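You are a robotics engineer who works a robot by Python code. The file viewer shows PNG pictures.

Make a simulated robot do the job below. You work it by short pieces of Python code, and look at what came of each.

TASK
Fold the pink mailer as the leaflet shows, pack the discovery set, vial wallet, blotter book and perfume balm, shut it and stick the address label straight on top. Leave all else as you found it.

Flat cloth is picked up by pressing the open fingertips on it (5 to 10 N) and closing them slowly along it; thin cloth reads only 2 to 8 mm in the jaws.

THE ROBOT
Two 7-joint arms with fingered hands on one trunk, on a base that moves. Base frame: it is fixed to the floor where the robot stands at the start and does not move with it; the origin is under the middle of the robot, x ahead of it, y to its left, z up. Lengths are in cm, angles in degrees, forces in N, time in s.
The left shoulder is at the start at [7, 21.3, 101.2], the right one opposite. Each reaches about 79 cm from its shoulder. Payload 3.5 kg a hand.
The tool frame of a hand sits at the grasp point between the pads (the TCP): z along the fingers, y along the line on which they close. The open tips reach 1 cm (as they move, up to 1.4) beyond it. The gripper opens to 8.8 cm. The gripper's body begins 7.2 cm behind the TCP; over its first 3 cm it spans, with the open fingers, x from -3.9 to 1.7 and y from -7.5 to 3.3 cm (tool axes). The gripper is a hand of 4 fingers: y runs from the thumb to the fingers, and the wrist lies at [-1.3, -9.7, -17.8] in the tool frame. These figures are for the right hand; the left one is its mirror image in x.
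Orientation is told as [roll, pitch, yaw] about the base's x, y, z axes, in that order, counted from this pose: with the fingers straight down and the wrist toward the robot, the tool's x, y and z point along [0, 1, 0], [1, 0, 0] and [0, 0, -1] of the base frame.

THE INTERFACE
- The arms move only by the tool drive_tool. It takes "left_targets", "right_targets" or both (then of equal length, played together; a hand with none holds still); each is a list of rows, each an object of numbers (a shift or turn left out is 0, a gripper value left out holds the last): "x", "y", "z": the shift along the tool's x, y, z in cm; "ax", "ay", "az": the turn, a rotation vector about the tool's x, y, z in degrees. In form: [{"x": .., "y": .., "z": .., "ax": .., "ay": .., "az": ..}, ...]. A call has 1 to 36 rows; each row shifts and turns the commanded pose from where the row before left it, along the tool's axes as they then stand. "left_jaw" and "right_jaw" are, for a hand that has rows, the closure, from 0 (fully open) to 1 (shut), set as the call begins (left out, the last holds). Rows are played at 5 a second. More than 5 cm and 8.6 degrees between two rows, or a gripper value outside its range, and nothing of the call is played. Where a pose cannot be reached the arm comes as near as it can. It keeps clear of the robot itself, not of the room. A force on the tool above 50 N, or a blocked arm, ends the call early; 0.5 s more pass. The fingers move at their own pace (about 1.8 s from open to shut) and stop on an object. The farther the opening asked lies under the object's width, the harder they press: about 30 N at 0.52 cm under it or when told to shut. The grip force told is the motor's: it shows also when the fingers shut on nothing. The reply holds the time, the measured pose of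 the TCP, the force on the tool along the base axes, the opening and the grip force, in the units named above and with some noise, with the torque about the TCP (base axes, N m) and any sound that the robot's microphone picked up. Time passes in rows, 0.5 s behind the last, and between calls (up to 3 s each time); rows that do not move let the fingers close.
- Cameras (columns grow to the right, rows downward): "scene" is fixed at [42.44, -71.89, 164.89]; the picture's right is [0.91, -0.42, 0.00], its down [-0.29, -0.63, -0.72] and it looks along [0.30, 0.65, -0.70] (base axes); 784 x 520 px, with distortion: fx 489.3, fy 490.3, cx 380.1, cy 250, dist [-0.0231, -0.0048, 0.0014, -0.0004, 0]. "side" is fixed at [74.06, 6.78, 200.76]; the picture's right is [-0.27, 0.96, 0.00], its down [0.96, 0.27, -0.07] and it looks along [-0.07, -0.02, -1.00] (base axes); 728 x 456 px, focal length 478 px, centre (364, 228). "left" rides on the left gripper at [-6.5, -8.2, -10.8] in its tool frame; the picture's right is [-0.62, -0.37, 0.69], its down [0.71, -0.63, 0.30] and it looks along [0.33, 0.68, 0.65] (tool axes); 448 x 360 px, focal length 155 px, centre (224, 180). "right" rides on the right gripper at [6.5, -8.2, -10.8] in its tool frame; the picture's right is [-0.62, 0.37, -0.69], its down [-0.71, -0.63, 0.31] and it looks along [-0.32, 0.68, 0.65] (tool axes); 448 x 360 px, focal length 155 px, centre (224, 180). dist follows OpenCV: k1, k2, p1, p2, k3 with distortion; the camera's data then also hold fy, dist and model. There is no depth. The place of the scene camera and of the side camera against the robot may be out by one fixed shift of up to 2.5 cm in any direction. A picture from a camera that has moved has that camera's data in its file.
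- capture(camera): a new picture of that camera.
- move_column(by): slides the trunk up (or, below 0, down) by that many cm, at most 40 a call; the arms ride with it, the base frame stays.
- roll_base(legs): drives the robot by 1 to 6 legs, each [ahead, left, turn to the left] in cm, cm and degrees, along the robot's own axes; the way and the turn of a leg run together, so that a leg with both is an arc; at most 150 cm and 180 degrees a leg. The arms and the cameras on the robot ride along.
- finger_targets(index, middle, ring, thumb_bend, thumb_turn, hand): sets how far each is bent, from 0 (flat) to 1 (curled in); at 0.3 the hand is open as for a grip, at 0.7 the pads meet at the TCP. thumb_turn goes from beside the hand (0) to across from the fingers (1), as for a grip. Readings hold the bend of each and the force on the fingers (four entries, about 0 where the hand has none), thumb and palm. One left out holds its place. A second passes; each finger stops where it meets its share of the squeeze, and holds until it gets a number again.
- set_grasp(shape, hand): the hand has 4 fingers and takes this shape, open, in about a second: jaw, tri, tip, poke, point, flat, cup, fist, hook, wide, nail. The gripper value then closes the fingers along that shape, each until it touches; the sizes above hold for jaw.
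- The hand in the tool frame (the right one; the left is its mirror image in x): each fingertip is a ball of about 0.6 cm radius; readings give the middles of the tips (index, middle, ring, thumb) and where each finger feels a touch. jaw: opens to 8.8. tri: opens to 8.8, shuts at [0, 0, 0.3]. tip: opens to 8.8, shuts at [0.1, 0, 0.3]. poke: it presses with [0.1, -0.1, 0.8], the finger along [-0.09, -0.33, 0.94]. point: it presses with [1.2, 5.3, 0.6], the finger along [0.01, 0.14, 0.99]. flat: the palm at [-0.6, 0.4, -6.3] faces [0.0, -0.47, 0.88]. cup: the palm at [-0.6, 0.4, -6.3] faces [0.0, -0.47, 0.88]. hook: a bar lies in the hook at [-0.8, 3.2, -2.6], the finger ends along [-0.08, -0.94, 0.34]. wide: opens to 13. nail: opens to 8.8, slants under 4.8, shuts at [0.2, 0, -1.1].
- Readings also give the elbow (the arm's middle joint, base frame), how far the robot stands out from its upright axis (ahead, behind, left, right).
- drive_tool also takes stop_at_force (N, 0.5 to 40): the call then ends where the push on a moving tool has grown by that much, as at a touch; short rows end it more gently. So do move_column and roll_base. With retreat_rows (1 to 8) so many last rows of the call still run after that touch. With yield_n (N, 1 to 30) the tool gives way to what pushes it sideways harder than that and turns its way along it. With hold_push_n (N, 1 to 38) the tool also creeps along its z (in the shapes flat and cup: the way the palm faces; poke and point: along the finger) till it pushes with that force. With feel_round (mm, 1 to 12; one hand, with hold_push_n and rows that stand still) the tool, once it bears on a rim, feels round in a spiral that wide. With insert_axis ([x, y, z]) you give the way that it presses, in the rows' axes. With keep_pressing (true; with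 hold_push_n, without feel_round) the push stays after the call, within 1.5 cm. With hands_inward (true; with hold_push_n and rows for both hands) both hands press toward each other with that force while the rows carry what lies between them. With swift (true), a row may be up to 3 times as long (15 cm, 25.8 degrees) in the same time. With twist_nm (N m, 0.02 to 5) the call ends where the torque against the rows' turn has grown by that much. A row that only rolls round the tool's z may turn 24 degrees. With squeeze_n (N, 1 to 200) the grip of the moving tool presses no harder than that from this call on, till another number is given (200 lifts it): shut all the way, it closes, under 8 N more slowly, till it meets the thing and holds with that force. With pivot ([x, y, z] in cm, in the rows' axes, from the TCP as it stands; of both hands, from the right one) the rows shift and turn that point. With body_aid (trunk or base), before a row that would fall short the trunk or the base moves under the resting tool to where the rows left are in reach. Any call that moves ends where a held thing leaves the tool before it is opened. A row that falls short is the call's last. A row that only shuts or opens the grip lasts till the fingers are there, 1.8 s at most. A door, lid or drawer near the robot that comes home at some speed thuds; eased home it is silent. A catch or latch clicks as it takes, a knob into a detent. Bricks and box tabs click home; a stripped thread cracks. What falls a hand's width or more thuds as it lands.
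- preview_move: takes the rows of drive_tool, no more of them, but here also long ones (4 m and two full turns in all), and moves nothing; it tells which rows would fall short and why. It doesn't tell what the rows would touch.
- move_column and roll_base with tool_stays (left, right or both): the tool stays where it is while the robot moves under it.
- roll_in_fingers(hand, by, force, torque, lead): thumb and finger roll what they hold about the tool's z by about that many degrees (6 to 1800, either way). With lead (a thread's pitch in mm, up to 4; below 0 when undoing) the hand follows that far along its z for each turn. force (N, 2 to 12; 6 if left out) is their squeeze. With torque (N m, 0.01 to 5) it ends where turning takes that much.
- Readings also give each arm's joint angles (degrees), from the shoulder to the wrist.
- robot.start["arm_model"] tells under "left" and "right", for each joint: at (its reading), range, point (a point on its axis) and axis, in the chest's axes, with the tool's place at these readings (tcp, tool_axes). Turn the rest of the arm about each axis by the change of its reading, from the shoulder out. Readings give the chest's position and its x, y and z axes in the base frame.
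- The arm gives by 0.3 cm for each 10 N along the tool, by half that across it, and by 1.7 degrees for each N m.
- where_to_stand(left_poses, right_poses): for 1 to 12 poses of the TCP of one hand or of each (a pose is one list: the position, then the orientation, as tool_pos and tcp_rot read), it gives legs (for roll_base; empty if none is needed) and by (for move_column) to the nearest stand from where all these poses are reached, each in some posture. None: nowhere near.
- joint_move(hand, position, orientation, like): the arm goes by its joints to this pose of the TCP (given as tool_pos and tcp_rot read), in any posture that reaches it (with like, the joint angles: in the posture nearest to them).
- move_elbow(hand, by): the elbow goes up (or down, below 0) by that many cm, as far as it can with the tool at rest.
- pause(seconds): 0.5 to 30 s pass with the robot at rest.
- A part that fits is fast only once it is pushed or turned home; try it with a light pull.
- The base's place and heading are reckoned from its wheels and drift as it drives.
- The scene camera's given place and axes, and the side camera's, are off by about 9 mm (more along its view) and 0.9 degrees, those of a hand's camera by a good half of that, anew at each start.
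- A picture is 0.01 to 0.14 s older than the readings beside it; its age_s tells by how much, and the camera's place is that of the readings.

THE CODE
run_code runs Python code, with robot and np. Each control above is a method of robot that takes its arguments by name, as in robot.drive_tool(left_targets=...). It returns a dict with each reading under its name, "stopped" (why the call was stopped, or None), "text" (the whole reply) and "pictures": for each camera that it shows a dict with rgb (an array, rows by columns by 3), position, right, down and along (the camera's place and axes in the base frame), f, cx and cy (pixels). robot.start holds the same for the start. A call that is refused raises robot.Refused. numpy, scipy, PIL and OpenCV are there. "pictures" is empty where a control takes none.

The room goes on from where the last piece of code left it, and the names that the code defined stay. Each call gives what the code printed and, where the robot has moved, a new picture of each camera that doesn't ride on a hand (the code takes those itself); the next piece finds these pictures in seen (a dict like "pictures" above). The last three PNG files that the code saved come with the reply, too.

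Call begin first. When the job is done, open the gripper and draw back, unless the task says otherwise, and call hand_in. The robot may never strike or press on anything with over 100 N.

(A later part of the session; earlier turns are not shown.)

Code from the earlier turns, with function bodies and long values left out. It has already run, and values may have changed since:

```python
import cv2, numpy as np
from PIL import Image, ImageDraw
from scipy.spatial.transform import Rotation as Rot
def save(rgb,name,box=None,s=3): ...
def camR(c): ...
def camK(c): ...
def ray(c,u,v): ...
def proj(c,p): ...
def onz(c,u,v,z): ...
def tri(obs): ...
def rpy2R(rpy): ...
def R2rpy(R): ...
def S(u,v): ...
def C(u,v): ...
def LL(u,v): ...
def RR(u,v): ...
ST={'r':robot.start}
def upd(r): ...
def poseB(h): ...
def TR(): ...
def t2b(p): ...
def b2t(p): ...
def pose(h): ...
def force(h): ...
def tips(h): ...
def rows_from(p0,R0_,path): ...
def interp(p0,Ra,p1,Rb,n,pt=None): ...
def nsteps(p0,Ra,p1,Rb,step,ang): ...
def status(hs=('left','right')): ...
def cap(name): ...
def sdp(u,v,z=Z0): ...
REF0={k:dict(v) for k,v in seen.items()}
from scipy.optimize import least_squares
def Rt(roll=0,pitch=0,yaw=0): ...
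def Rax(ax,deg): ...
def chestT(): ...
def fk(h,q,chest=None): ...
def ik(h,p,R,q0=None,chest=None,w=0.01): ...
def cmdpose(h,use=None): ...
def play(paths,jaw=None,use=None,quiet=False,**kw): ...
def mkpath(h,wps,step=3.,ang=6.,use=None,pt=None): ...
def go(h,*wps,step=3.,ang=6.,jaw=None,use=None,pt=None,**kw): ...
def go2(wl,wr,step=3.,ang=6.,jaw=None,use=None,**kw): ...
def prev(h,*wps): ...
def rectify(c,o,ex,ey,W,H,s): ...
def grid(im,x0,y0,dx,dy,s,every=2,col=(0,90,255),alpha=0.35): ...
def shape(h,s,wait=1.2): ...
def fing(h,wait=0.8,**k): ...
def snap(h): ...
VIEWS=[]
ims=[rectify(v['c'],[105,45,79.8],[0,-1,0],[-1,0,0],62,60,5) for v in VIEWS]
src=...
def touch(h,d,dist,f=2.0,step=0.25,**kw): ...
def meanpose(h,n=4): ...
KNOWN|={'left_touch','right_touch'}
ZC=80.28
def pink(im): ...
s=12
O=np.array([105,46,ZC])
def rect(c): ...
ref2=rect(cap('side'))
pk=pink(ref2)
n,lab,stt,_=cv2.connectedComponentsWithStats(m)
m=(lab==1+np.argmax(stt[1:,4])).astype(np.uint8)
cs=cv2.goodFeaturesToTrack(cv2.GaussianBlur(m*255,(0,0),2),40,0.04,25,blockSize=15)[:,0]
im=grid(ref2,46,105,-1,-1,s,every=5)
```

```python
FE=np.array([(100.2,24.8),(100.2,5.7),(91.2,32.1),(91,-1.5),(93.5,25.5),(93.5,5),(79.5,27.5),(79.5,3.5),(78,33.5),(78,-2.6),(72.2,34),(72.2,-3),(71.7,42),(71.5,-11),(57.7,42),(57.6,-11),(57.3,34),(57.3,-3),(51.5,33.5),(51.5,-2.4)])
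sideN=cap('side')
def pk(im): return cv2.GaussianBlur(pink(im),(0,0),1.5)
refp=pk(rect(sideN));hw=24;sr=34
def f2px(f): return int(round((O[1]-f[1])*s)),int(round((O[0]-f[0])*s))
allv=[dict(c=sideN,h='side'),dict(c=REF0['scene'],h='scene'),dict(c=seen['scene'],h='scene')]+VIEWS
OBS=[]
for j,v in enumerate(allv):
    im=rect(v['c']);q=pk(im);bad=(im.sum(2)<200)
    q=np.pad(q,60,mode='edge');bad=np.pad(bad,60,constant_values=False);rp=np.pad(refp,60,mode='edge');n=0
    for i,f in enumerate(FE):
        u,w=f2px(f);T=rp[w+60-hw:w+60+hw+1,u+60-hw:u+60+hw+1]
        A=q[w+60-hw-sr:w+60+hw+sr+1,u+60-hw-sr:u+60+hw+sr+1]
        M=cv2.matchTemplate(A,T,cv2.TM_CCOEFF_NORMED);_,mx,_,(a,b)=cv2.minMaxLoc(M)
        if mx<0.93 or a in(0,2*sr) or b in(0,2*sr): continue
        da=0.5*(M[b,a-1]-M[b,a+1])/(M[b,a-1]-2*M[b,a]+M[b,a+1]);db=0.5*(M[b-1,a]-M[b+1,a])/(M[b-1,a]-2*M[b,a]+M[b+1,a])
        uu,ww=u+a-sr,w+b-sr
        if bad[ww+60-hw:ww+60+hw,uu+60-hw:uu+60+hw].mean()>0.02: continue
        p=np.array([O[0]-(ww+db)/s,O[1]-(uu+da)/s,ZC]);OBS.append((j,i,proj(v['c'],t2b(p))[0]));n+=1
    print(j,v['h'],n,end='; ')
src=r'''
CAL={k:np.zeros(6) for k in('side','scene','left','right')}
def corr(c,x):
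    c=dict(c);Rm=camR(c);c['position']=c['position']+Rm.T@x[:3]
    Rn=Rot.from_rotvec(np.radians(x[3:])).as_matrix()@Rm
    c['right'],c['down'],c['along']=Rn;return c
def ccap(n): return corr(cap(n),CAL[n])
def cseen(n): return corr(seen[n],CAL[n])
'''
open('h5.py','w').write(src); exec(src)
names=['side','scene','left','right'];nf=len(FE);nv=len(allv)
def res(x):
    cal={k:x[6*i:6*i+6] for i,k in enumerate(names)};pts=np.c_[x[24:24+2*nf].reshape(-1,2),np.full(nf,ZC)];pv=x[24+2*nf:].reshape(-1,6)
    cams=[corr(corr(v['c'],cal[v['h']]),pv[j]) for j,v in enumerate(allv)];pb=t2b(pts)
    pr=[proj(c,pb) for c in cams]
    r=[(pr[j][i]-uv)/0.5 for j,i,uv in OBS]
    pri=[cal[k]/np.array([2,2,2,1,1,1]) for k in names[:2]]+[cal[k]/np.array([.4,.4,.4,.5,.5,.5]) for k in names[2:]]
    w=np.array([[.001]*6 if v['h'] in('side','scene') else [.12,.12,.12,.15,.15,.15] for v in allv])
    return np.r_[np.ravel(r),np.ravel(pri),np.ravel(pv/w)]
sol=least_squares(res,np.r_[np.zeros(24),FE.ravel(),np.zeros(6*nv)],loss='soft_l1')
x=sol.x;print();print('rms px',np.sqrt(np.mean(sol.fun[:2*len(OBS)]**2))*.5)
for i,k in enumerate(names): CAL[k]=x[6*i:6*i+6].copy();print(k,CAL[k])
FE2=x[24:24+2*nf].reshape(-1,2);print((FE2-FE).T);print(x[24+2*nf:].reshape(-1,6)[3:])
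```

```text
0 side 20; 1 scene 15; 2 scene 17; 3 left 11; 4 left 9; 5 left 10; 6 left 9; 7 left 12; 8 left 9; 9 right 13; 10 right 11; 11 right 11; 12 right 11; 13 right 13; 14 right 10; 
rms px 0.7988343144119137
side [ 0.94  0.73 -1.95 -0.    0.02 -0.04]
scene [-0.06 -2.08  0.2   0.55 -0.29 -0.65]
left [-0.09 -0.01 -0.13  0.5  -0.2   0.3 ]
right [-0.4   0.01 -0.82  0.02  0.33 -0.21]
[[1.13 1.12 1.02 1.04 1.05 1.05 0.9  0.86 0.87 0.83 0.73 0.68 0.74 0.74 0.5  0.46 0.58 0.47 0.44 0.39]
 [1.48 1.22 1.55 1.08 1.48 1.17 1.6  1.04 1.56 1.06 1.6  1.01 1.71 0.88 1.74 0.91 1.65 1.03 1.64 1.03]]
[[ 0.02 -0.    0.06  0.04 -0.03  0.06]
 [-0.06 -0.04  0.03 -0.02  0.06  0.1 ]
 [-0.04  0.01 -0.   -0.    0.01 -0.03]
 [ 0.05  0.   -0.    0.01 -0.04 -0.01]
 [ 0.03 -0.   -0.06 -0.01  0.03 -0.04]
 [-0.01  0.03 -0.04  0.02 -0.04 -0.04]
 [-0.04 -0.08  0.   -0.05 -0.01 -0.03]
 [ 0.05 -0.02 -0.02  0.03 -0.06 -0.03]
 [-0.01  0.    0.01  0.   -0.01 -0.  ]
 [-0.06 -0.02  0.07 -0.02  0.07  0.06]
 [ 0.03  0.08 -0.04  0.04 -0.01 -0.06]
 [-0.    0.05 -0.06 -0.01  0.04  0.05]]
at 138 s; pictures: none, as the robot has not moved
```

```python
pv=x[24+2*nf:].reshape(-1,6)
s2=22;acc=0;ws=0
for j,v in enumerate(allv):
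    if j<3: continue
    c=corr(corr(v['c'],CAL[v['h']]),pv[j])
    im=rectify(c,[104,46,ZC],[0,-1,0],[-1,0,0],58,56,s2).astype(np.float32)
    xs,ys=np.meshgrid(np.arange(im.shape[1])/s2,np.arange(im.shape[0])/s2)
    cp=b2t(c['position']);d2=(104-ys-cp[0])**2+(46-xs-cp[1])**2+(ZC-cp[2])**2
    ok=cv2.erode(cv2.morphologyEx(((im.sum(2)>330)&(im[...,0]>im[...,1])).astype(np.uint8),cv2.MORPH_CLOSE,np.ones((15,15))),np.ones((21,21)))
    w=ok*(400/d2)**4+1e-9
    acc=acc+im*w[...,None];ws=ws+w
mos=(acc/ws[...,None]).clip(0,255).astype(np.uint8)
save(grid(mos,46,104,-1,-1,s2,every=2,alpha=0.18),'a.png',None,1)
src=r'''
def mark(c,pts,im=None,sc_=1,off=(0,0),col=(0,255,0),r=3):
    for u,v in proj(c,t2b(np.array(pts,float))):
        if abs(u)<5000 and abs(v)<5000: cv2.circle(im,(int(round((u+.5-off[0])*sc_-.5)),int(round((v+.5-off[1])*sc_-.5))),r,col,1,cv2.LINE_AA)
def view(c,box=None,sc_=2,pts=None,lines=None):
    rgb=np.asarray(c['rgb']);box=box or (0,0,rgb.shape[1],rgb.shape[0])
    im=np.array(Image.fromarray(rgb).crop(box).resize((int((box[2]-box[0])*sc_),int((box[3]-box[1])*sc_)),Image.LANCZOS))
    if pts is not None: mark(c,pts,im,sc_,box[:2])
    for ln in (lines or []):
        ln=np.array(ln,float);pb=t2b(ln)
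        if ((pb-c['position'])@c['along']).min()<1: continue
        uv=(proj(c,pb)+.5-np.array(box[:2]))*sc_-.5
        cv2.polylines(im,[np.round(uv*8).astype(np.int32)],False,(0,200,255),1,cv2.LINE_AA,3)
    return im
def around(c,p,r):
    u,v=proj(c,t2b(p))[0];return (int(u-r),int(v-r),int(u+r),int(v+r))
def wr(im,n): Image.fromarray(im).save(n+'.png')
def hcat(ims):
    H=max(i.shape[0] for i in ims);return np.hstack([np.pad(i,((0,H-i.shape[0]),(0,4),(0,0))) for i in ims])
'''
open('h6.py','w').write(src); exec(src)
shape('left','jaw');shape('right','jaw')
ims=[]
for h in('left','right'):
    c=ccap(h);ims.append(view(c,(140,140,310,310),2.2,tips(h)))
    c=ccap('scene');ims.append(view(c,around(c,pose(h)[0],31),6,tips(h)))
wr(hcat(ims),'b')
```

```text
at 142 s; pictures: scene, side, a.png, b.png
```

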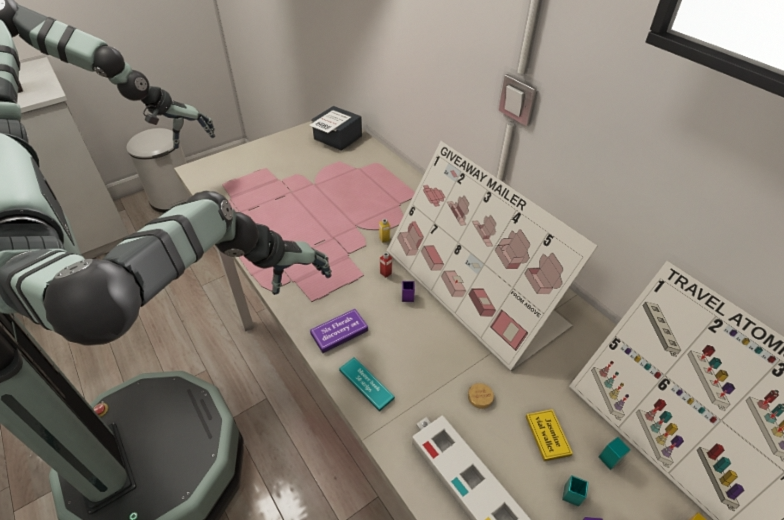

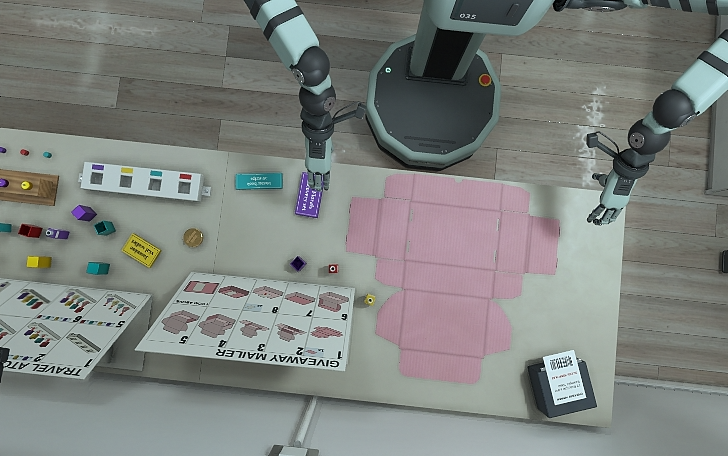

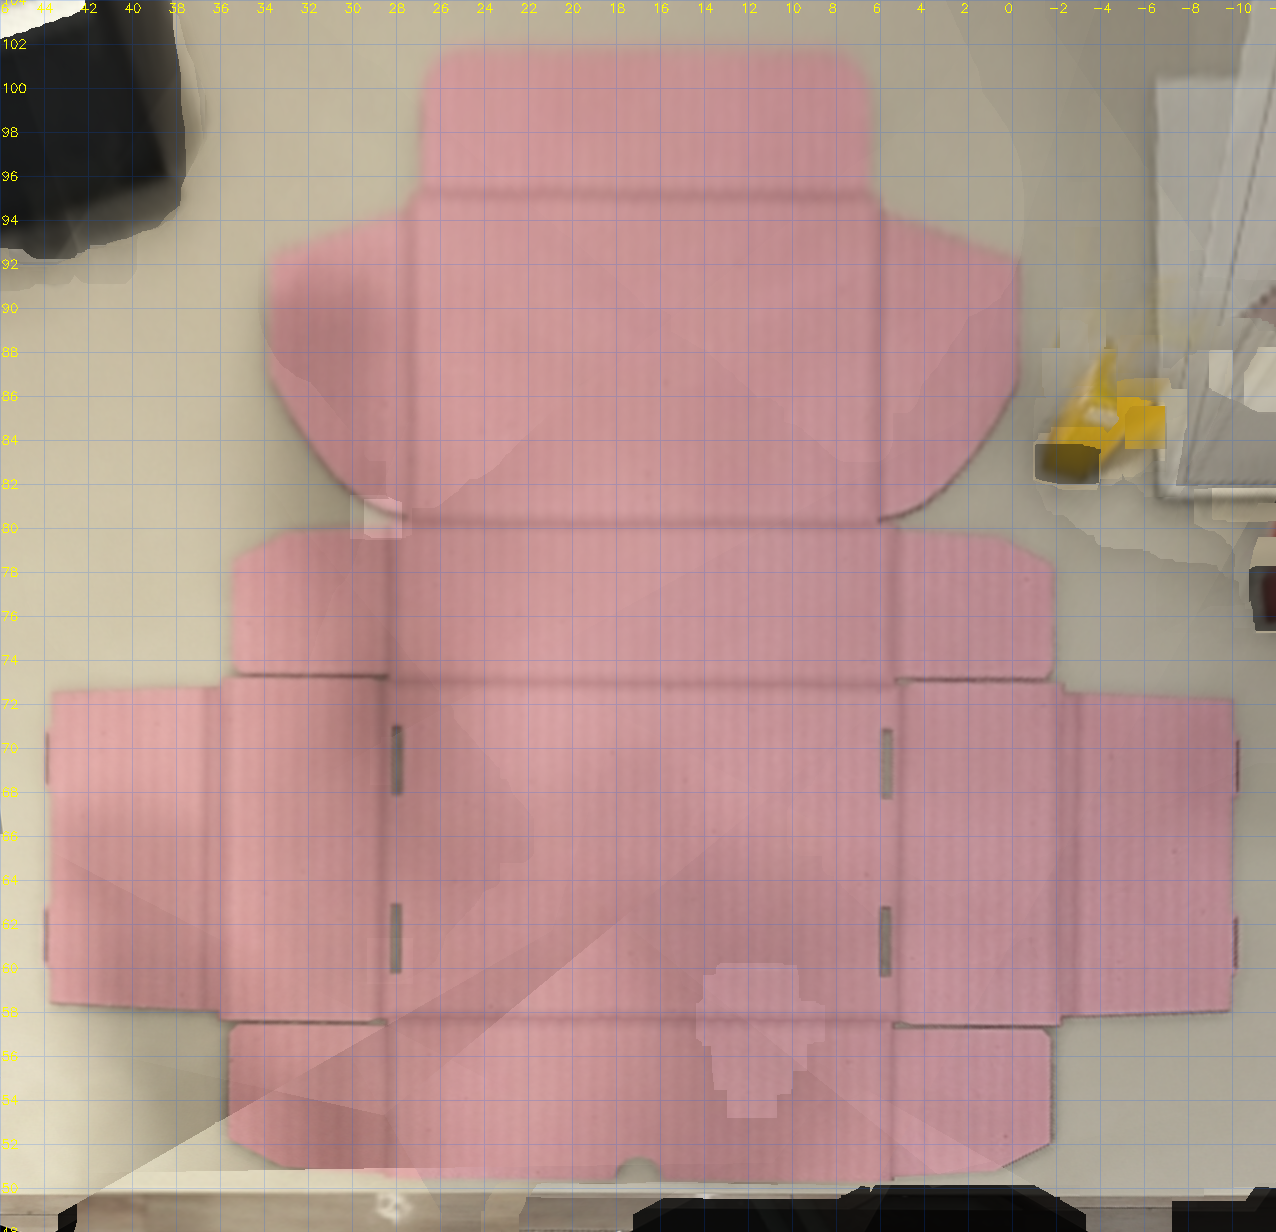

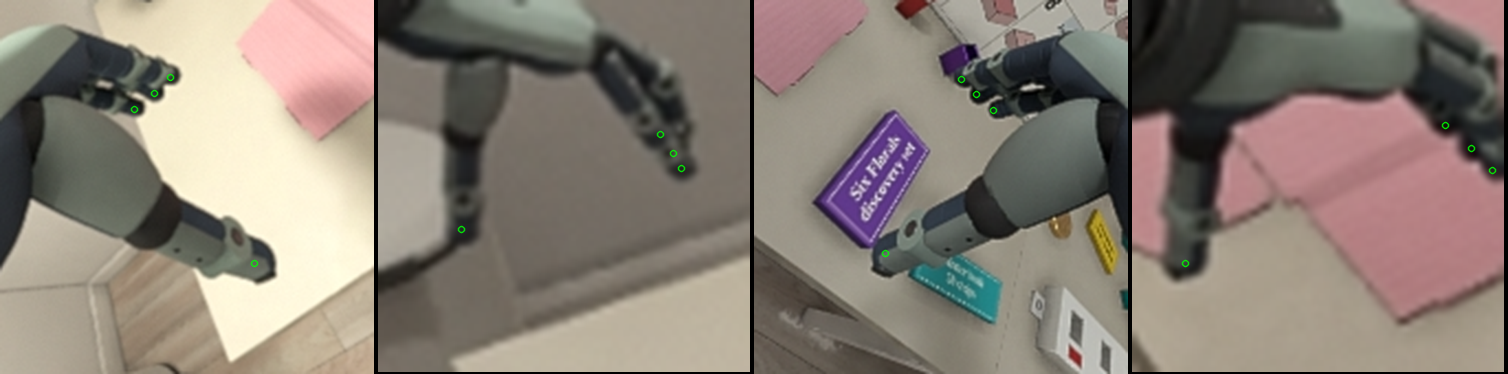

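```python
src=r'''
# blank model; frame: origin middle of base, x toward lid, y left
BX=dict(x=65.3,y=16.8,a=0.2)
A0=dict(f=0,b=0,efl=0,efr=0,ebl=0,ebr=0,ol=0,sl=0,il=0,orr=0,sr=0,ir=0,lid=0,dl=0,dr=0,t=0)
def Tm(R=np.eye(3),t=(0,0,0)):
    T=np.eye(4);T[:3,:3]=R;T[:3,3]=t;return T
def hinge(p,ax,deg):
    R=Rax(ax,deg);p=np.array(p,float);return Tm(R,p-R@p)
def panels(A=None,B=None):
    a=dict(A0);a.update(A or {});B=B or BX
    T0=Tm(Rax('z',B['a'])@Rax('y',B.get('p',0))@Rax('x',B.get('r',0)),(B['x'],B['y'],B.get('z',80.15)));o={}
    def add(n,T,pts):
        q=np.c_[np.array(pts,float),np.zeros(len(pts)),np.ones(len(pts))];o[n]=((q@T.T)[:,:3],T)
    D=7.65;W=11.85;E=11.55
    add('base',T0,[(-D,-W),(-D,W),(D,W),(D,-W)])
    Tf=T0@hinge((-D,0,0),'y',a['f']);add('f',Tf,[(-D,-E),(-D,E),(-D-7.3,E),(-D-7.3,-E)])
    Tb=T0@hinge((D,0,0),'y',-a['b']);add('b',Tb,[(D,-E),(D,E),(D+7.35,E),(D+7.35,-E)])
    L0=D+7.35;L1=L0+14.85;LW=10.7
    Tl=Tb@hinge((L0,0,0),'y',-a['lid']);add('lid',Tl,[(L0,-LW),(L0,LW),(L1,LW),(L1,-LW)])
    Tt=Tl@hinge((L1,0,0),'y',-a['t']);add('t',Tt,[(L1,-10.3),(L1,10.3),(L1+5.2,10.2),(L1+6.3,9.7),(L1+6.75,8.7),(L1+6.75,-8.7),(L1+6.3,-9.7),(L1+5.2,-10.2)])
    for s,n in((1,'l'),(-1,'r')):
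        add('ef'+n,Tf@hinge((0,s*E,0),'x',s*a['ef'+n]),[(-D-.25,s*E),(-D-.25,s*(E+7.1)),(-D-5.5,s*(E+7.1)),(-D-6.7,s*(E+5)),(-D-7,s*E)])
        add('eb'+n,Tb@hinge((0,s*E,0),'x',s*a['eb'+n]),[(D+.25,s*E),(D+.25,s*(E+7.1)),(D+5.5,s*(E+7.1)),(D+6.7,s*(E+5)),(D+7,s*E)])
        To=T0@hinge((0,s*W,0),'x',s*a['ol' if s>0 else 'orr']);add('o'+n,To,[(-7.8,s*W),(7.8,s*W),(7.8,s*(W+7.3)),(-7.8,s*(W+7.3))])
        Ts=To@hinge((0,s*(W+7.3),0),'x',s*a['s'+n]);add('s'+n,Ts,[(-7.4,s*(W+7.3)),(7.4,s*(W+7.3)),(7.4,s*(W+8)),(-7.4,s*(W+8))])
        Ti=Ts@hinge((0,s*(W+8),0),'x',s*a['i'+n]);add('i'+n,Ti,[(-7.4,s*(W+8)),(7.4,s*(W+8)),(7.1,s*(W+15)),(-7.1,s*(W+15))])
        add('d'+n,Tl@hinge((0,s*LW,0),'x',s*a['d'+n]),[(L0,s*LW),(L0+.8,s*(LW+2)),(L0+2.6,s*(LW+3.9)),(L0+6.4,s*(LW+6.3)),(L0+12,s*(LW+6.5)),(L0+14.1,s*LW)])
    return o
ANG=dict(A0)
def outl(A=None,B=None,only=None): return [np.vstack([v[0],v[0][:1]]) for k,v in panels(ANG if A is None else A,B).items() if only is None or k in only]
def top(c,z=80.28,X=(36,104),Y=(-14,52),s=12,lines=None,pts=None):
    im=rectify(c,[X[1],Y[1],z],[0,-1,0],[-1,0,0],Y[1]-Y[0],X[1]-X[0],s)
    def px(p):
        uv=proj(c,t2b(np.array(p,float)));q=np.array([b2t(onz(c,u,v,z)) for u,v in uv]);return np.c_[(Y[1]-q[:,1])*s,(X[1]-q[:,0])*s]
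    im=grid(im,Y[1],X[1],-1,-1,s,every=5 if s<15 else 2,alpha=0.2)
    for ln in(lines or []): cv2.polylines(im,[np.round(px(ln)*8).astype(np.int32)],False,(0,220,255),1,cv2.LINE_AA,3)
    if pts is not None:
        for u,v in px(pts): cv2.circle(im,(int(round(u)),int(round(v))),3,(0,255,0),1,cv2.LINE_AA)
    return im
'''
open('h7.py','w').write(src); exec(src)
shape('left','poke',.5);shape('right','poke',1)
go2([([65,26,90],Rt(0,0,-10)),[65,26,81.6]],[([65,7.5,90],Rt(0,0,10)),[65,7.5,81.6]])
go2([[65,26,81.5]],[[65,7.5,81.5]],hold_push_n=4)
pl,pr=pose('left')[0],pose('right')[0]
d=np.array([-2,3,0])
go2([pl+d],[pr+d],step=0.4,hold_push_n=4)
wr(top(ccap('side'),lines=outl(B=dict(x=63.3,y=19.8,a=.2))),'a')
```

```text
left p [64.93 26.04 81.52] rpy [ 0.   0.1 -9.8] F [1.  0.2 0. ] open 0.0 g 0.1 ff [0.1, 0.0, 0.1, 0.0, 0.0, 0.1] q [113  14  32  97  24  18 -20]
right p [65.24  7.5  81.78] rpy [ 0.1 -0.1  9.5] F [-0.1  0.5  0. ] open 0.0 g 0.0 ff [0.1, 0.0, 0.0, 0.1, 0.0, 0.1] q [108  12  42  93  33  19 -21]
left p [64.74 26.09 81.25] rpy [ 0.1  0.  -9.8] F [ 0.3 -0.2  0.1] open 0.0 g 0.0 ff [0.0, 0.0, 0.0, 0.0, 0.0, 0.0] q [112  14  32  97  23  19 -20]
right p [65.12  7.47 81.48] rpy [0.1 0.  9.5] F [ 0.2  0.3 -0.6] open 0.0 g 0.1 ff [0.1, 0.0, 0.0, 0.1, 0.1, 0.0] q [108  12  42  93  32  20 -21]
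left p [62.82 29.14 81.14] rpy [ 0.   0.  -9.8] F [ 0.2 -0.2  1.8] open 0.0 g 0.1 ff [1.1, 0.0, 0.0, 0.0, 0.1, 0.1] q [115  18  28 103  20  22 -23]
right p [63.07 10.5  81.14] rpy [ 0.1 -0.1  9.5] F [ 0.5 -0.9  1.7] open 0.0 g 0.0 ff [1.5, 0.0, 0.1, 0.0, 0.1, 0.0] q [107   8  44  95  36  23 -16]
at 155 s; pictures: scene, side, a.png
```

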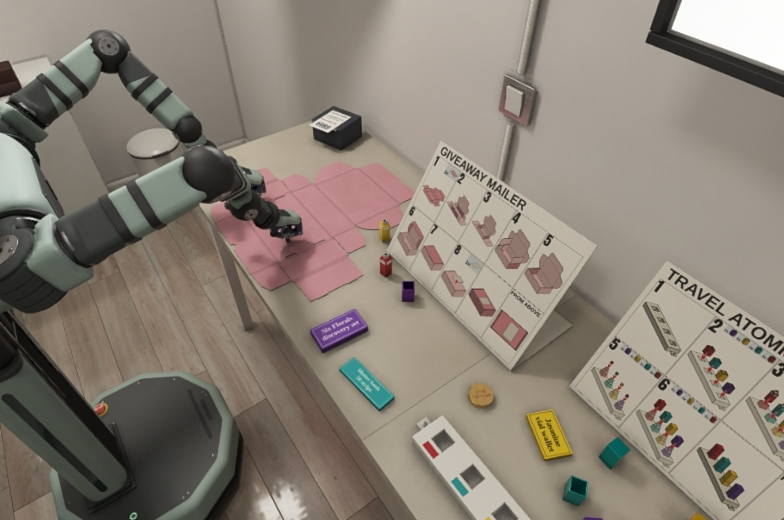

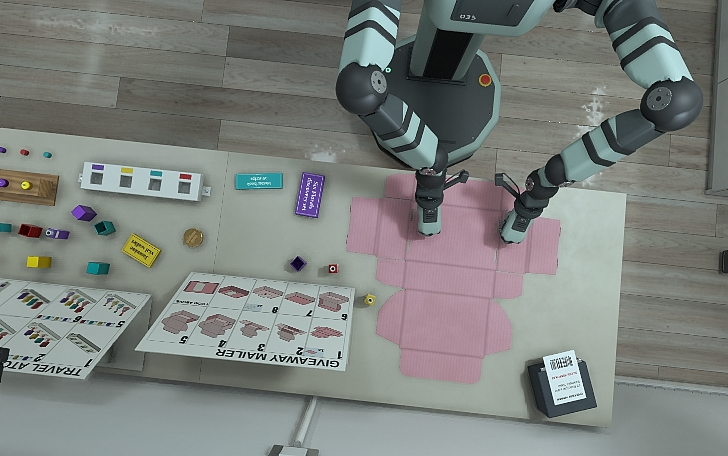

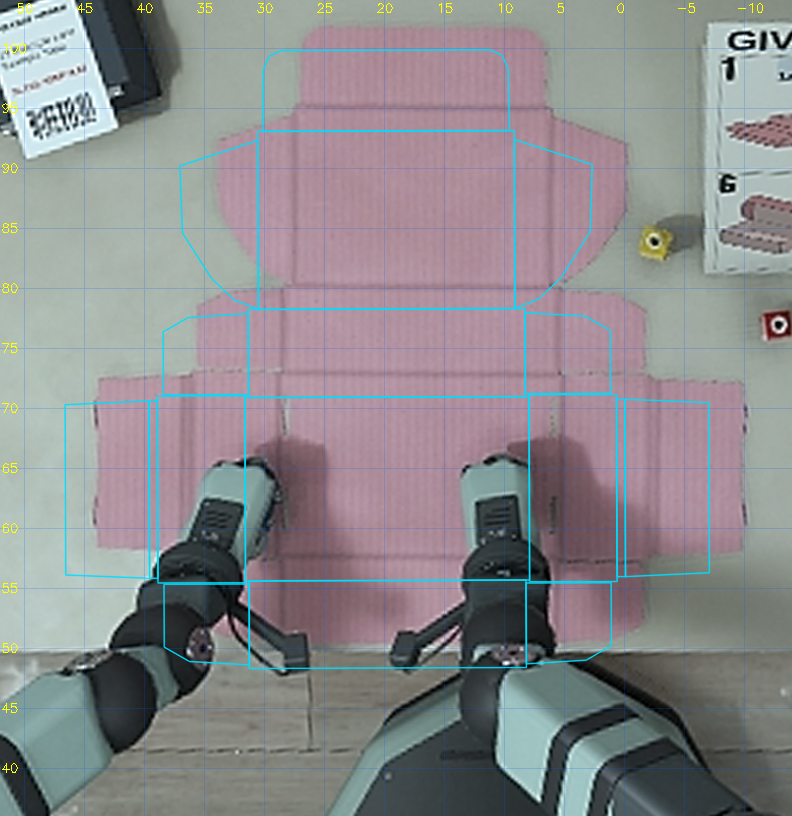

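```python
def still(hs,n,**kw): return play({h:[cmdpose(h)]*n for h in hs},**kw)
still(['left','right'],8,hold_push_n=4)
pl,pr=pose('left')[0],pose('right')[0]
go2([pl+d],[pr+d],step=0.4,hold_push_n=4)
print(tips('left')[0],tips('right')[0])
wr(top(ccap('side'),lines=outl(B=dict(x=63.3,y=19.8,a=.2))),'a')
```

```text
left p [62.73 29.1  81.1 ] rpy [-0.1 -0.1 -9.7] F [-0.5 -0.   5.1] open 0.0 g 0.1 ff [4.5, 0.0, 0.1, 0.1, 0.0, 0.0] q [115  18  28 103  20  22 -23]
right p [62.88 10.49 81.2 ] rpy [ 0.2 -0.2  9.5] F [-0.9  0.4  4. ] open 0.0 g 0.2 ff [4.3, 0.1, 0.0, 0.1, 0.1, 0.0] q [107   9  44  95  36  23 -16]
left p [60.78 32.05 81.18] rpy [-0.1  0.  -9.7] F [ 0.6 -0.4  2.3] open 0.0 g 0.1 ff [1.9, 0.1, 0.0, 0.0, 0.0, 0.1] q [117  24  25 109  17  24 -27]
right p [60.95 13.45 81.28] rpy [ 0.1 -0.2  9.5] F [ 1.  -0.9  4.4] open 0.0 g 0.1 ff [3.7, 0.0, 0.1, 0.1, 0.0, 0.1] q [107   4  47  97  41  24 -10]
[61.15 31.96 80.86] [61.17 13.63 80.99]
at 160 s; pictures: scene, side, a.png
```

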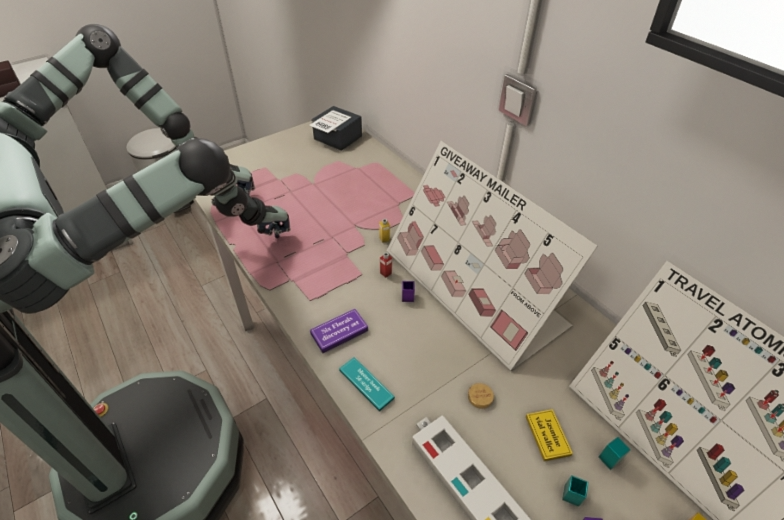

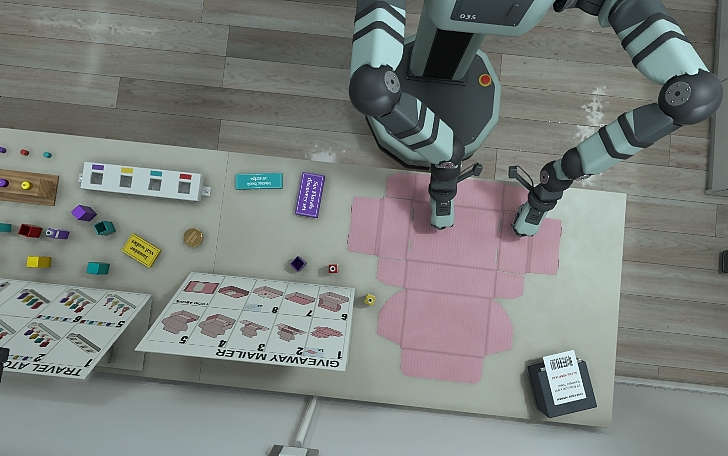

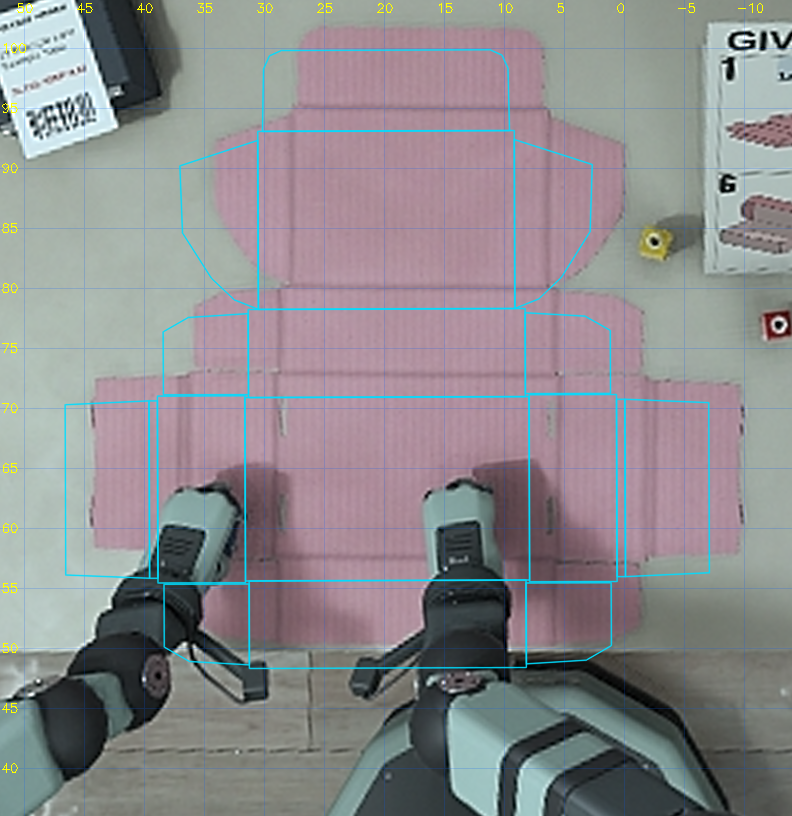

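```python
go2([pose('left')[0]+[0,0,7]],[pose('right')[0]+[0,0,7]],quiet=True)
shape('left','flat',.5);shape('right','flat',1.2)
def tipt(h,i=1): return np.array(ST['r'][h+'_fingertips'][i])
def at(pt,target,R): return (np.array(target,float)-R@np.array(pt),R)
Rl=Rt(0,12,-10);Rr_=Rt(0,12,10);tl=tipt('left');tr=tipt('right');print(tl,tr)
go2([at(tl,[68,26,85],Rl),at(tl,[68,26,81.1],Rl)],[at(tr,[68,8,85],Rr_),at(tr,[68,8,81.1],Rr_)])
for z in (80.8,80.6):
    go2([at(tl,[68,26,z],Rl)],[at(tr,[68,8,z],Rr_)],use=True)
    print(tips('left')[:3],tips('right')[:3],ST['r'].get('left_touch'))
```

```text
[ 0.87  8.85 -1.55] [-0.95  8.93 -1.61]
left p [58.94 26.77 81.32] rpy [  0.2  12.1 -10. ] F [-1.2 -0.1 -0.6] open 0.0 g 0.0 ff [0.0, 0.0, 0.0, 0.0, 0.0, 0.0] q [118  12  30 104  27   8 -15]
right p [58.95  7.4  81.07] rpy [ 0.  12.3 10.5] F [0.  0.2 0.4] open 8.07 g 0.1 ff [0.0, 0.0, 0.1, 0.0, 0.1, 0.0] q [110  13  45  99  40  10 -17]
left p [58.81 26.7  81.12] rpy [  0.3  12.  -10. ] F [ 1.2 -0.2  0.5] open 0.0 g 0.1 ff [0.0, 0.5, 0.0, 0.0, 0.0, 0.0] q [118  12  30 103  27   9 -15]
right p [58.96  7.23 80.97] rpy [-0.1 11.9 10.7] F [-0.6  0.4  1. ] open 8.07 g 0.1 ff [0.1, 1.8, 0.0, 0.1, 0.0, 0.0] q [110  13  44  99  40  11 -18]
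[[66.98 24.26 81.39]
 [67.81 25.99 80.8 ]
 [67.52 27.86 81.36]] [[66.84  9.81 81.3 ]
 [68.02  8.09 80.78]
 [67.7   6.18 81.34]] [None, [0.87, 9.13, -1.04], None, None]
left p [58.93 26.78 80.82] rpy [  0.3  11.8 -10.1] F [1.  0.5 1.8] open 0.0 g 0.1 ff [0.0, 1.4, 0.0, 0.0, 0.0, 0.0] q [117  12  30 103  26   9 -15]
right p [58.92  7.31 80.77] rpy [-0.  11.5 10.7] F [-0.6  0.2  3.7] open 8.07 g 0.0 ff [0.0, 4.4, 0.0, 0.1, 0.0, 0.0] q [110  13  44  99  40  11 -18]
[[67.09 24.33 81.12]
 [68.04 26.07 80.63]
 [67.64 27.93 81.09]] [[66.8   9.89 81.16]
 [68.07  8.08 80.57]
 [67.66  6.25 81.2 ]] [None, [0.93, 9.1, -1.18], None, None]
at 169 s; pictures: scene, side
```

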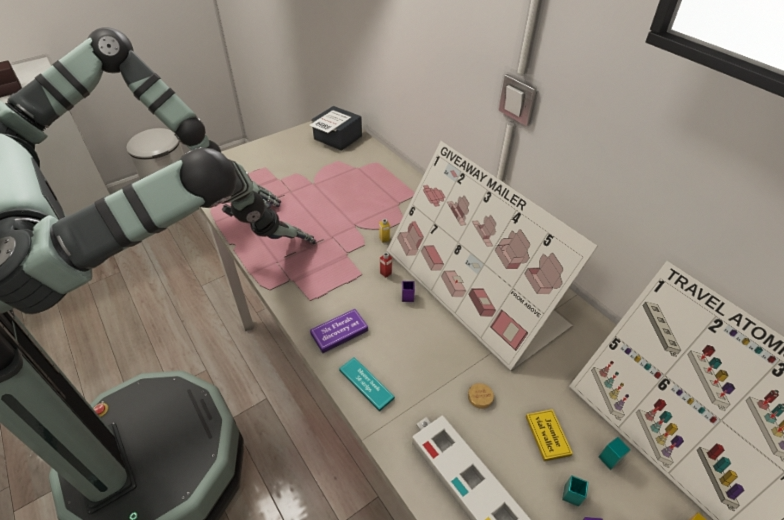

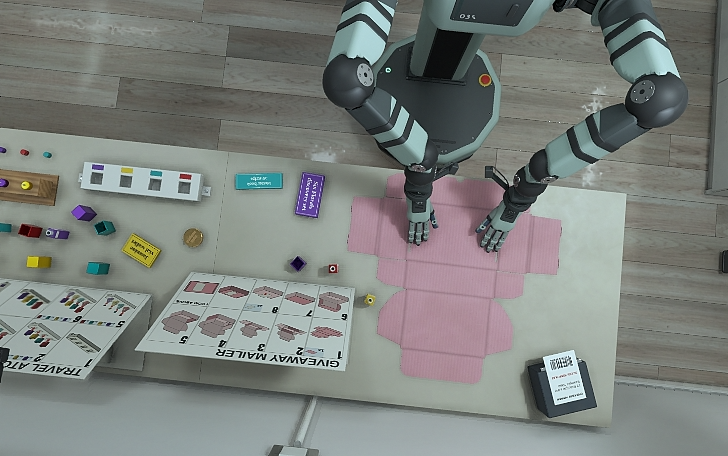

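```python
go2([at(tl,[68,26,80.35],Rl)],[at(tr,[68,8,80.55],Rr_)],use=True)
go2([at(tl,[66,29,80.35],Rl)],[at(tr,[66,11,80.55],Rr_)],use=True,step=0.4)
wr(top(ccap('side'),s=10,lines=outl(B=dict(x=63.1,y=20.1,a=.2))),'a')
```

```text
left p [58.9  26.75 80.71] rpy [  0.3  11.5 -10.1] F [-1.3  0.3  3.4] open 0.0 g 0.0 ff [0.1, 3.1, 0.0, 0.0, 0.0, 0.1] q [117  12  30 103  26   9 -15]
right p [58.96  7.29 80.73] rpy [ 0.  11.6 10.6] F [-2.1 -0.4  3. ] open 8.07 g 0.0 ff [0.1, 4.0, 0.0, 0.1, 0.1, 0.0] q [110  13  44  99  39  11 -18]
left p [57.07 29.63 80.78] rpy [  0.3  11.2 -10.3] F [ 1.  -1.6  4.2] open 0.0 g 0.1 ff [0.0, 4.3, 0.1, 0.0, 0.0, 0.1] q [119  17  28 109  25  13 -18]
right p [57.11 10.16 80.79] rpy [-0.3 11.2  9.9] F [ 1.6 -2.   5.2] open 8.07 g 0.1 ff [0.1, 5.1, 0.0, 0.0, 0.0, 0.1] q [109   8  46 101  43  14 -11]
at 172 s; pictures: scene, side, a.png
```

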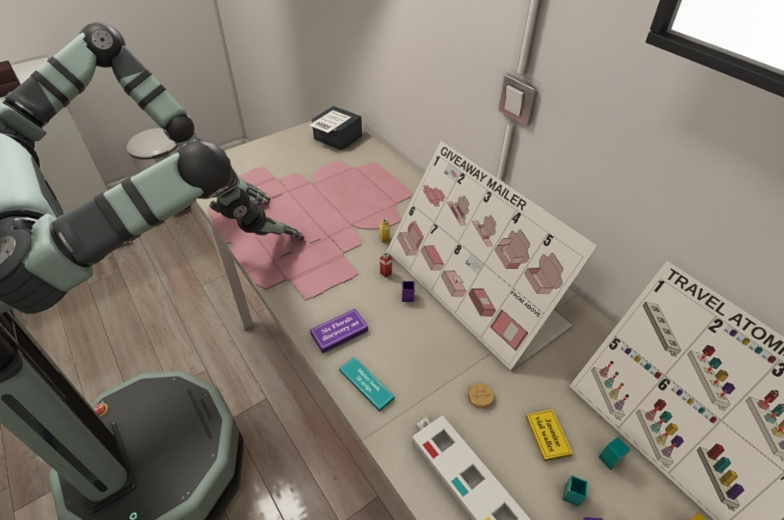

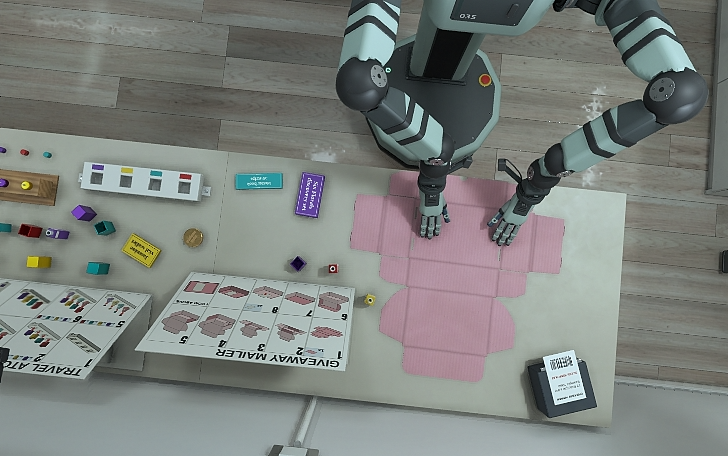

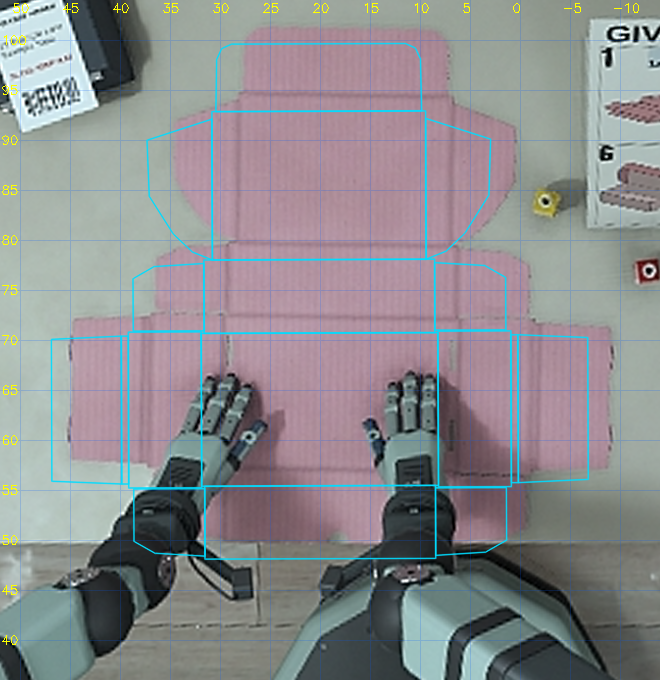

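```python
go2([pose('left')[0]+[0,0,7]],[pose('right')[0]+[0,0,7]],quiet=True)
shape('left','poke',.3);shape('right','poke',1.5)
tl=tipt('left',0);tr=tipt('right',0);print(tl,tr)
Rl=Rt(0,-10,0);Rr_=Rt(0,-10,0)
go2([at(tl,[73.8,41.5,87],Rl),at(tl,[73.8,41.5,81.5],Rl)],[at(tr,[73.6,-5.5,87],Rr_),at(tr,[73.6,-5.5,81.5],Rr_)])
for h in('left','right'):
    touch(h,[0,0,-1],1.5,f=2,step=0.15);print(tips(h)[0],force(h))
wr(hcat([view(ccap('left'),(120,100,360,320),2.5,tips('left'),outl(B=dict(x=64.7,y=17.6,a=.2))),view(ccap('right'),(88,100,328,320),2.5,tips('right'),outl(B=dict(x=64.7,y=17.6,a=.2)))]),'a')
```

```text
Traceback (most recent call last):
  File "code19", line 3, in <module>
    shape('left','poke',.3);shape('right','poke',1.5)
    ~~~~~^^^^^^^^^^^^^^^^^^
Refused: 0.3 is not a number from 0.5 to 30
at 174 s; pictures: scene, side
```

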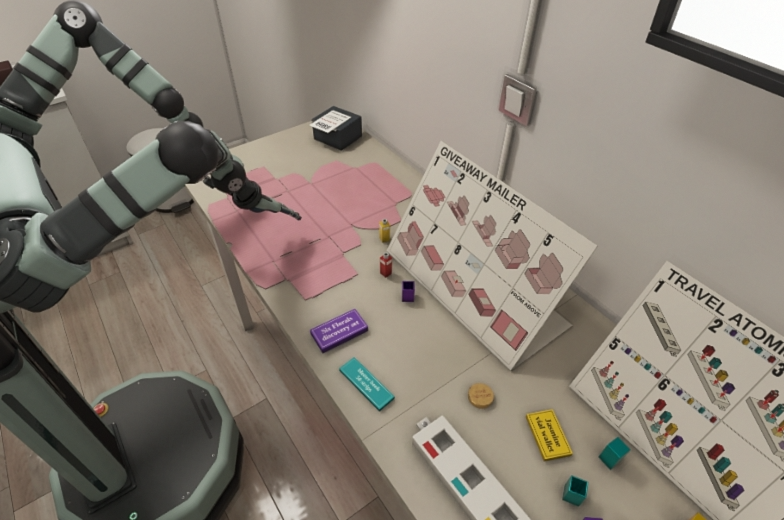

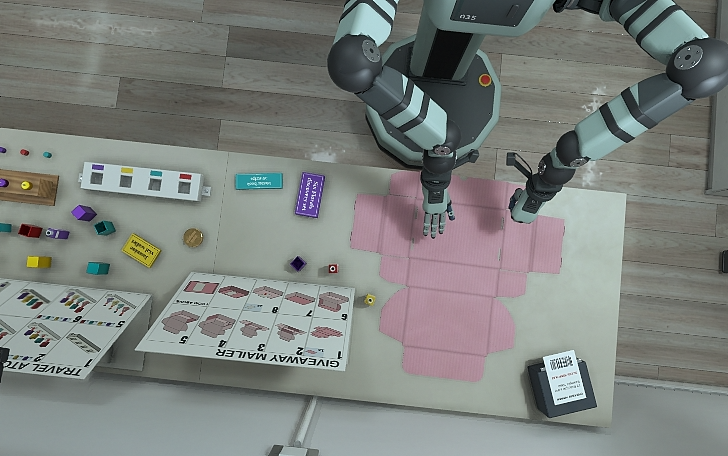

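```python
shape('right','poke',1.5)
tl=tipt('left',0);tr=tipt('right',0);print(tl,tr)
Rl=Rt(0,-10,0);Rr_=Rt(0,-10,0)
go2([at(tl,[73.8,41.5,87],Rl),at(tl,[73.8,41.5,81.5],Rl)],[at(tr,[73.6,-5.5,87],Rr_),at(tr,[73.6,-5.5,81.5],Rr_)])
for h in('left','right'):
    touch(h,[0,0,-1],1.5,f=2,step=0.15);print(tips(h)[0],force(h))
wr(hcat([view(ccap('left'),(120,100,360,320),2.5,tips('left'),outl(B=dict(x=64.7,y=17.6,a=.2))),view(ccap('right'),(88,100,328,320),2.5,tips('right'),outl(B=dict(x=64.7,y=17.6,a=.2)))]),'a')
```

```text
[-0.32 -0.42  0.14] [0.13 0.12 0.26]
left p [74.28 41.84 81.77] rpy [  0.3 -10.1  -0.1] F [-1.1  0.8 -0.5] open 0.0 g 0.1 ff [0.0, 0.0, 0.1, 0.0, 0.0, 0.0] q [108  26  22  79   8  15 -31]
right p [73.48 -5.56 81.48] rpy [ 0.  -9.7  0.3] F [-0.  -0.6  1. ] open 0.01 g 0.0 ff [0.0, 0.0, 0.0, 0.1, 0.0, 0.0] q [104  25  36  81  19  21 -33]
STOPPED: stopped in row 8 (left hand): the force on the tool changed by as much as was asked; the commanded pose now lies on the row's line, as far along as the tool got
  >> stopped in row 8 (left hand): the force on the tool changed by as much as was asked; the commanded pose now lies on the row's line, as far along as the tool got
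[73.97 41.53 80.59] [-0.02 -0.1   1.2 ]
STOPPED: stopped in row 7 (right hand): the force on the tool changed by as much as was asked; the commanded pose now lies on the row's line, as far along as the tool got
  >> stopped in row 7 (right hand): the force on the tool changed by as much as was asked; the commanded pose now lies on the row's line, as far along as the tool got
[73.77 -5.57 80.67] [ 0.13 -0.43  0.1 ]
at 183 s; pictures: scene, side, a.png
```

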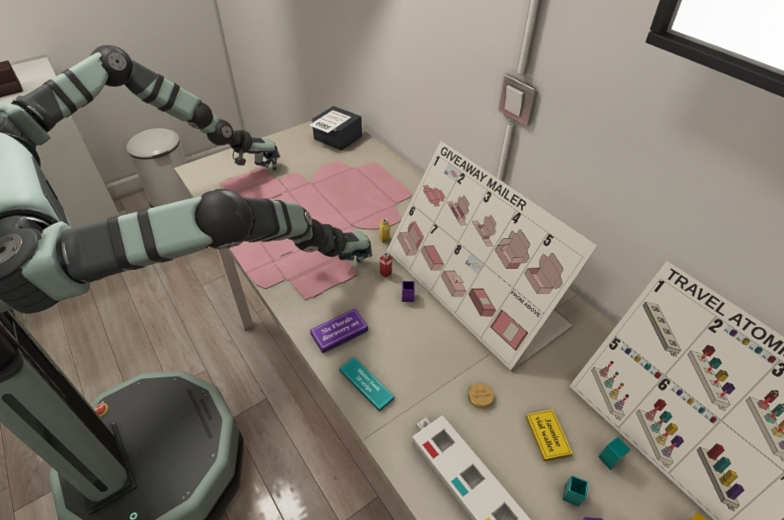

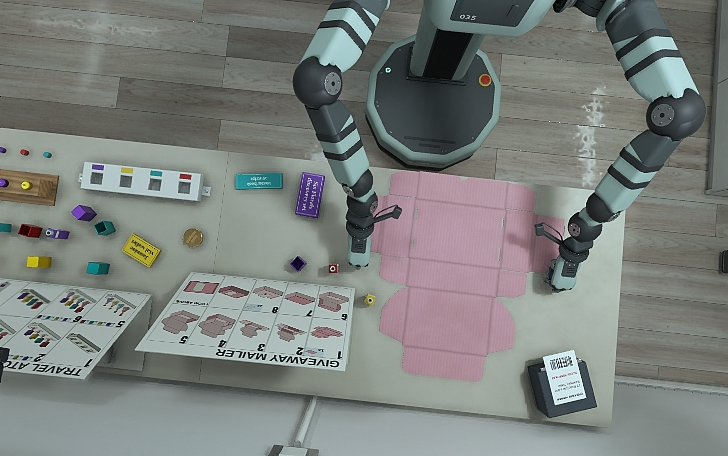

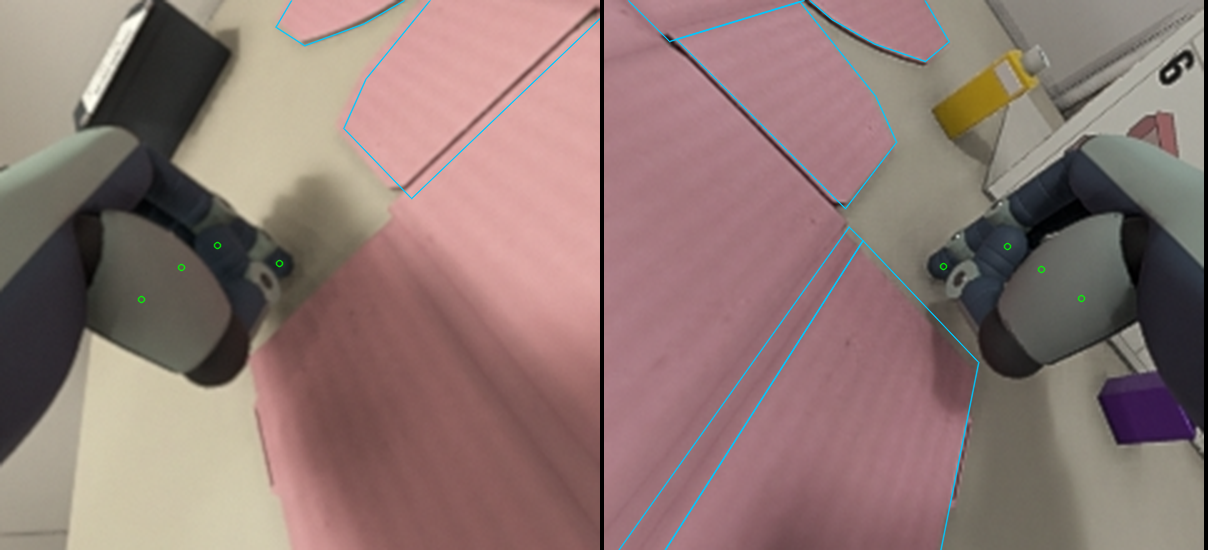

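```python
pl,pr=pose('left')[0],pose('right')[0];a,b=tips('left')[0],tips('right')[0]
go2([pl+[69-a[0],0,0.03]],[pr+[69-b[0],0,0.0]],step=0.35)
im1=top(ccap('side'),s=9,lines=outl(B=dict(x=61.15,y=17.6,a=0)))
print(tips('left')[0],tips('right')[0])
wr(im1,'a')
```

```text
left p [68.89 41.73 80.93] rpy [  0.3 -10.   -0.1] F [0.2 0.1 0.1] open 0.0 g 0.0 ff [0.3, 0.0, 0.1, 0.1, 0.0, 0.0] q [112  30  19  94   6  25 -32]
right p [68.71 -5.6  80.86] rpy [-0.  -9.7  0.2] F [-0.1  0.2  0.2] open 0.01 g 0.0 ff [0.0, 0.0, 0.0, 0.1, 0.0, 0.0] q [107  29  34  94  19  30 -31]
[69.09 41.57 80.61] [68.62 -5.36 80.66]
at 187 s; pictures: scene, side, a.png
```

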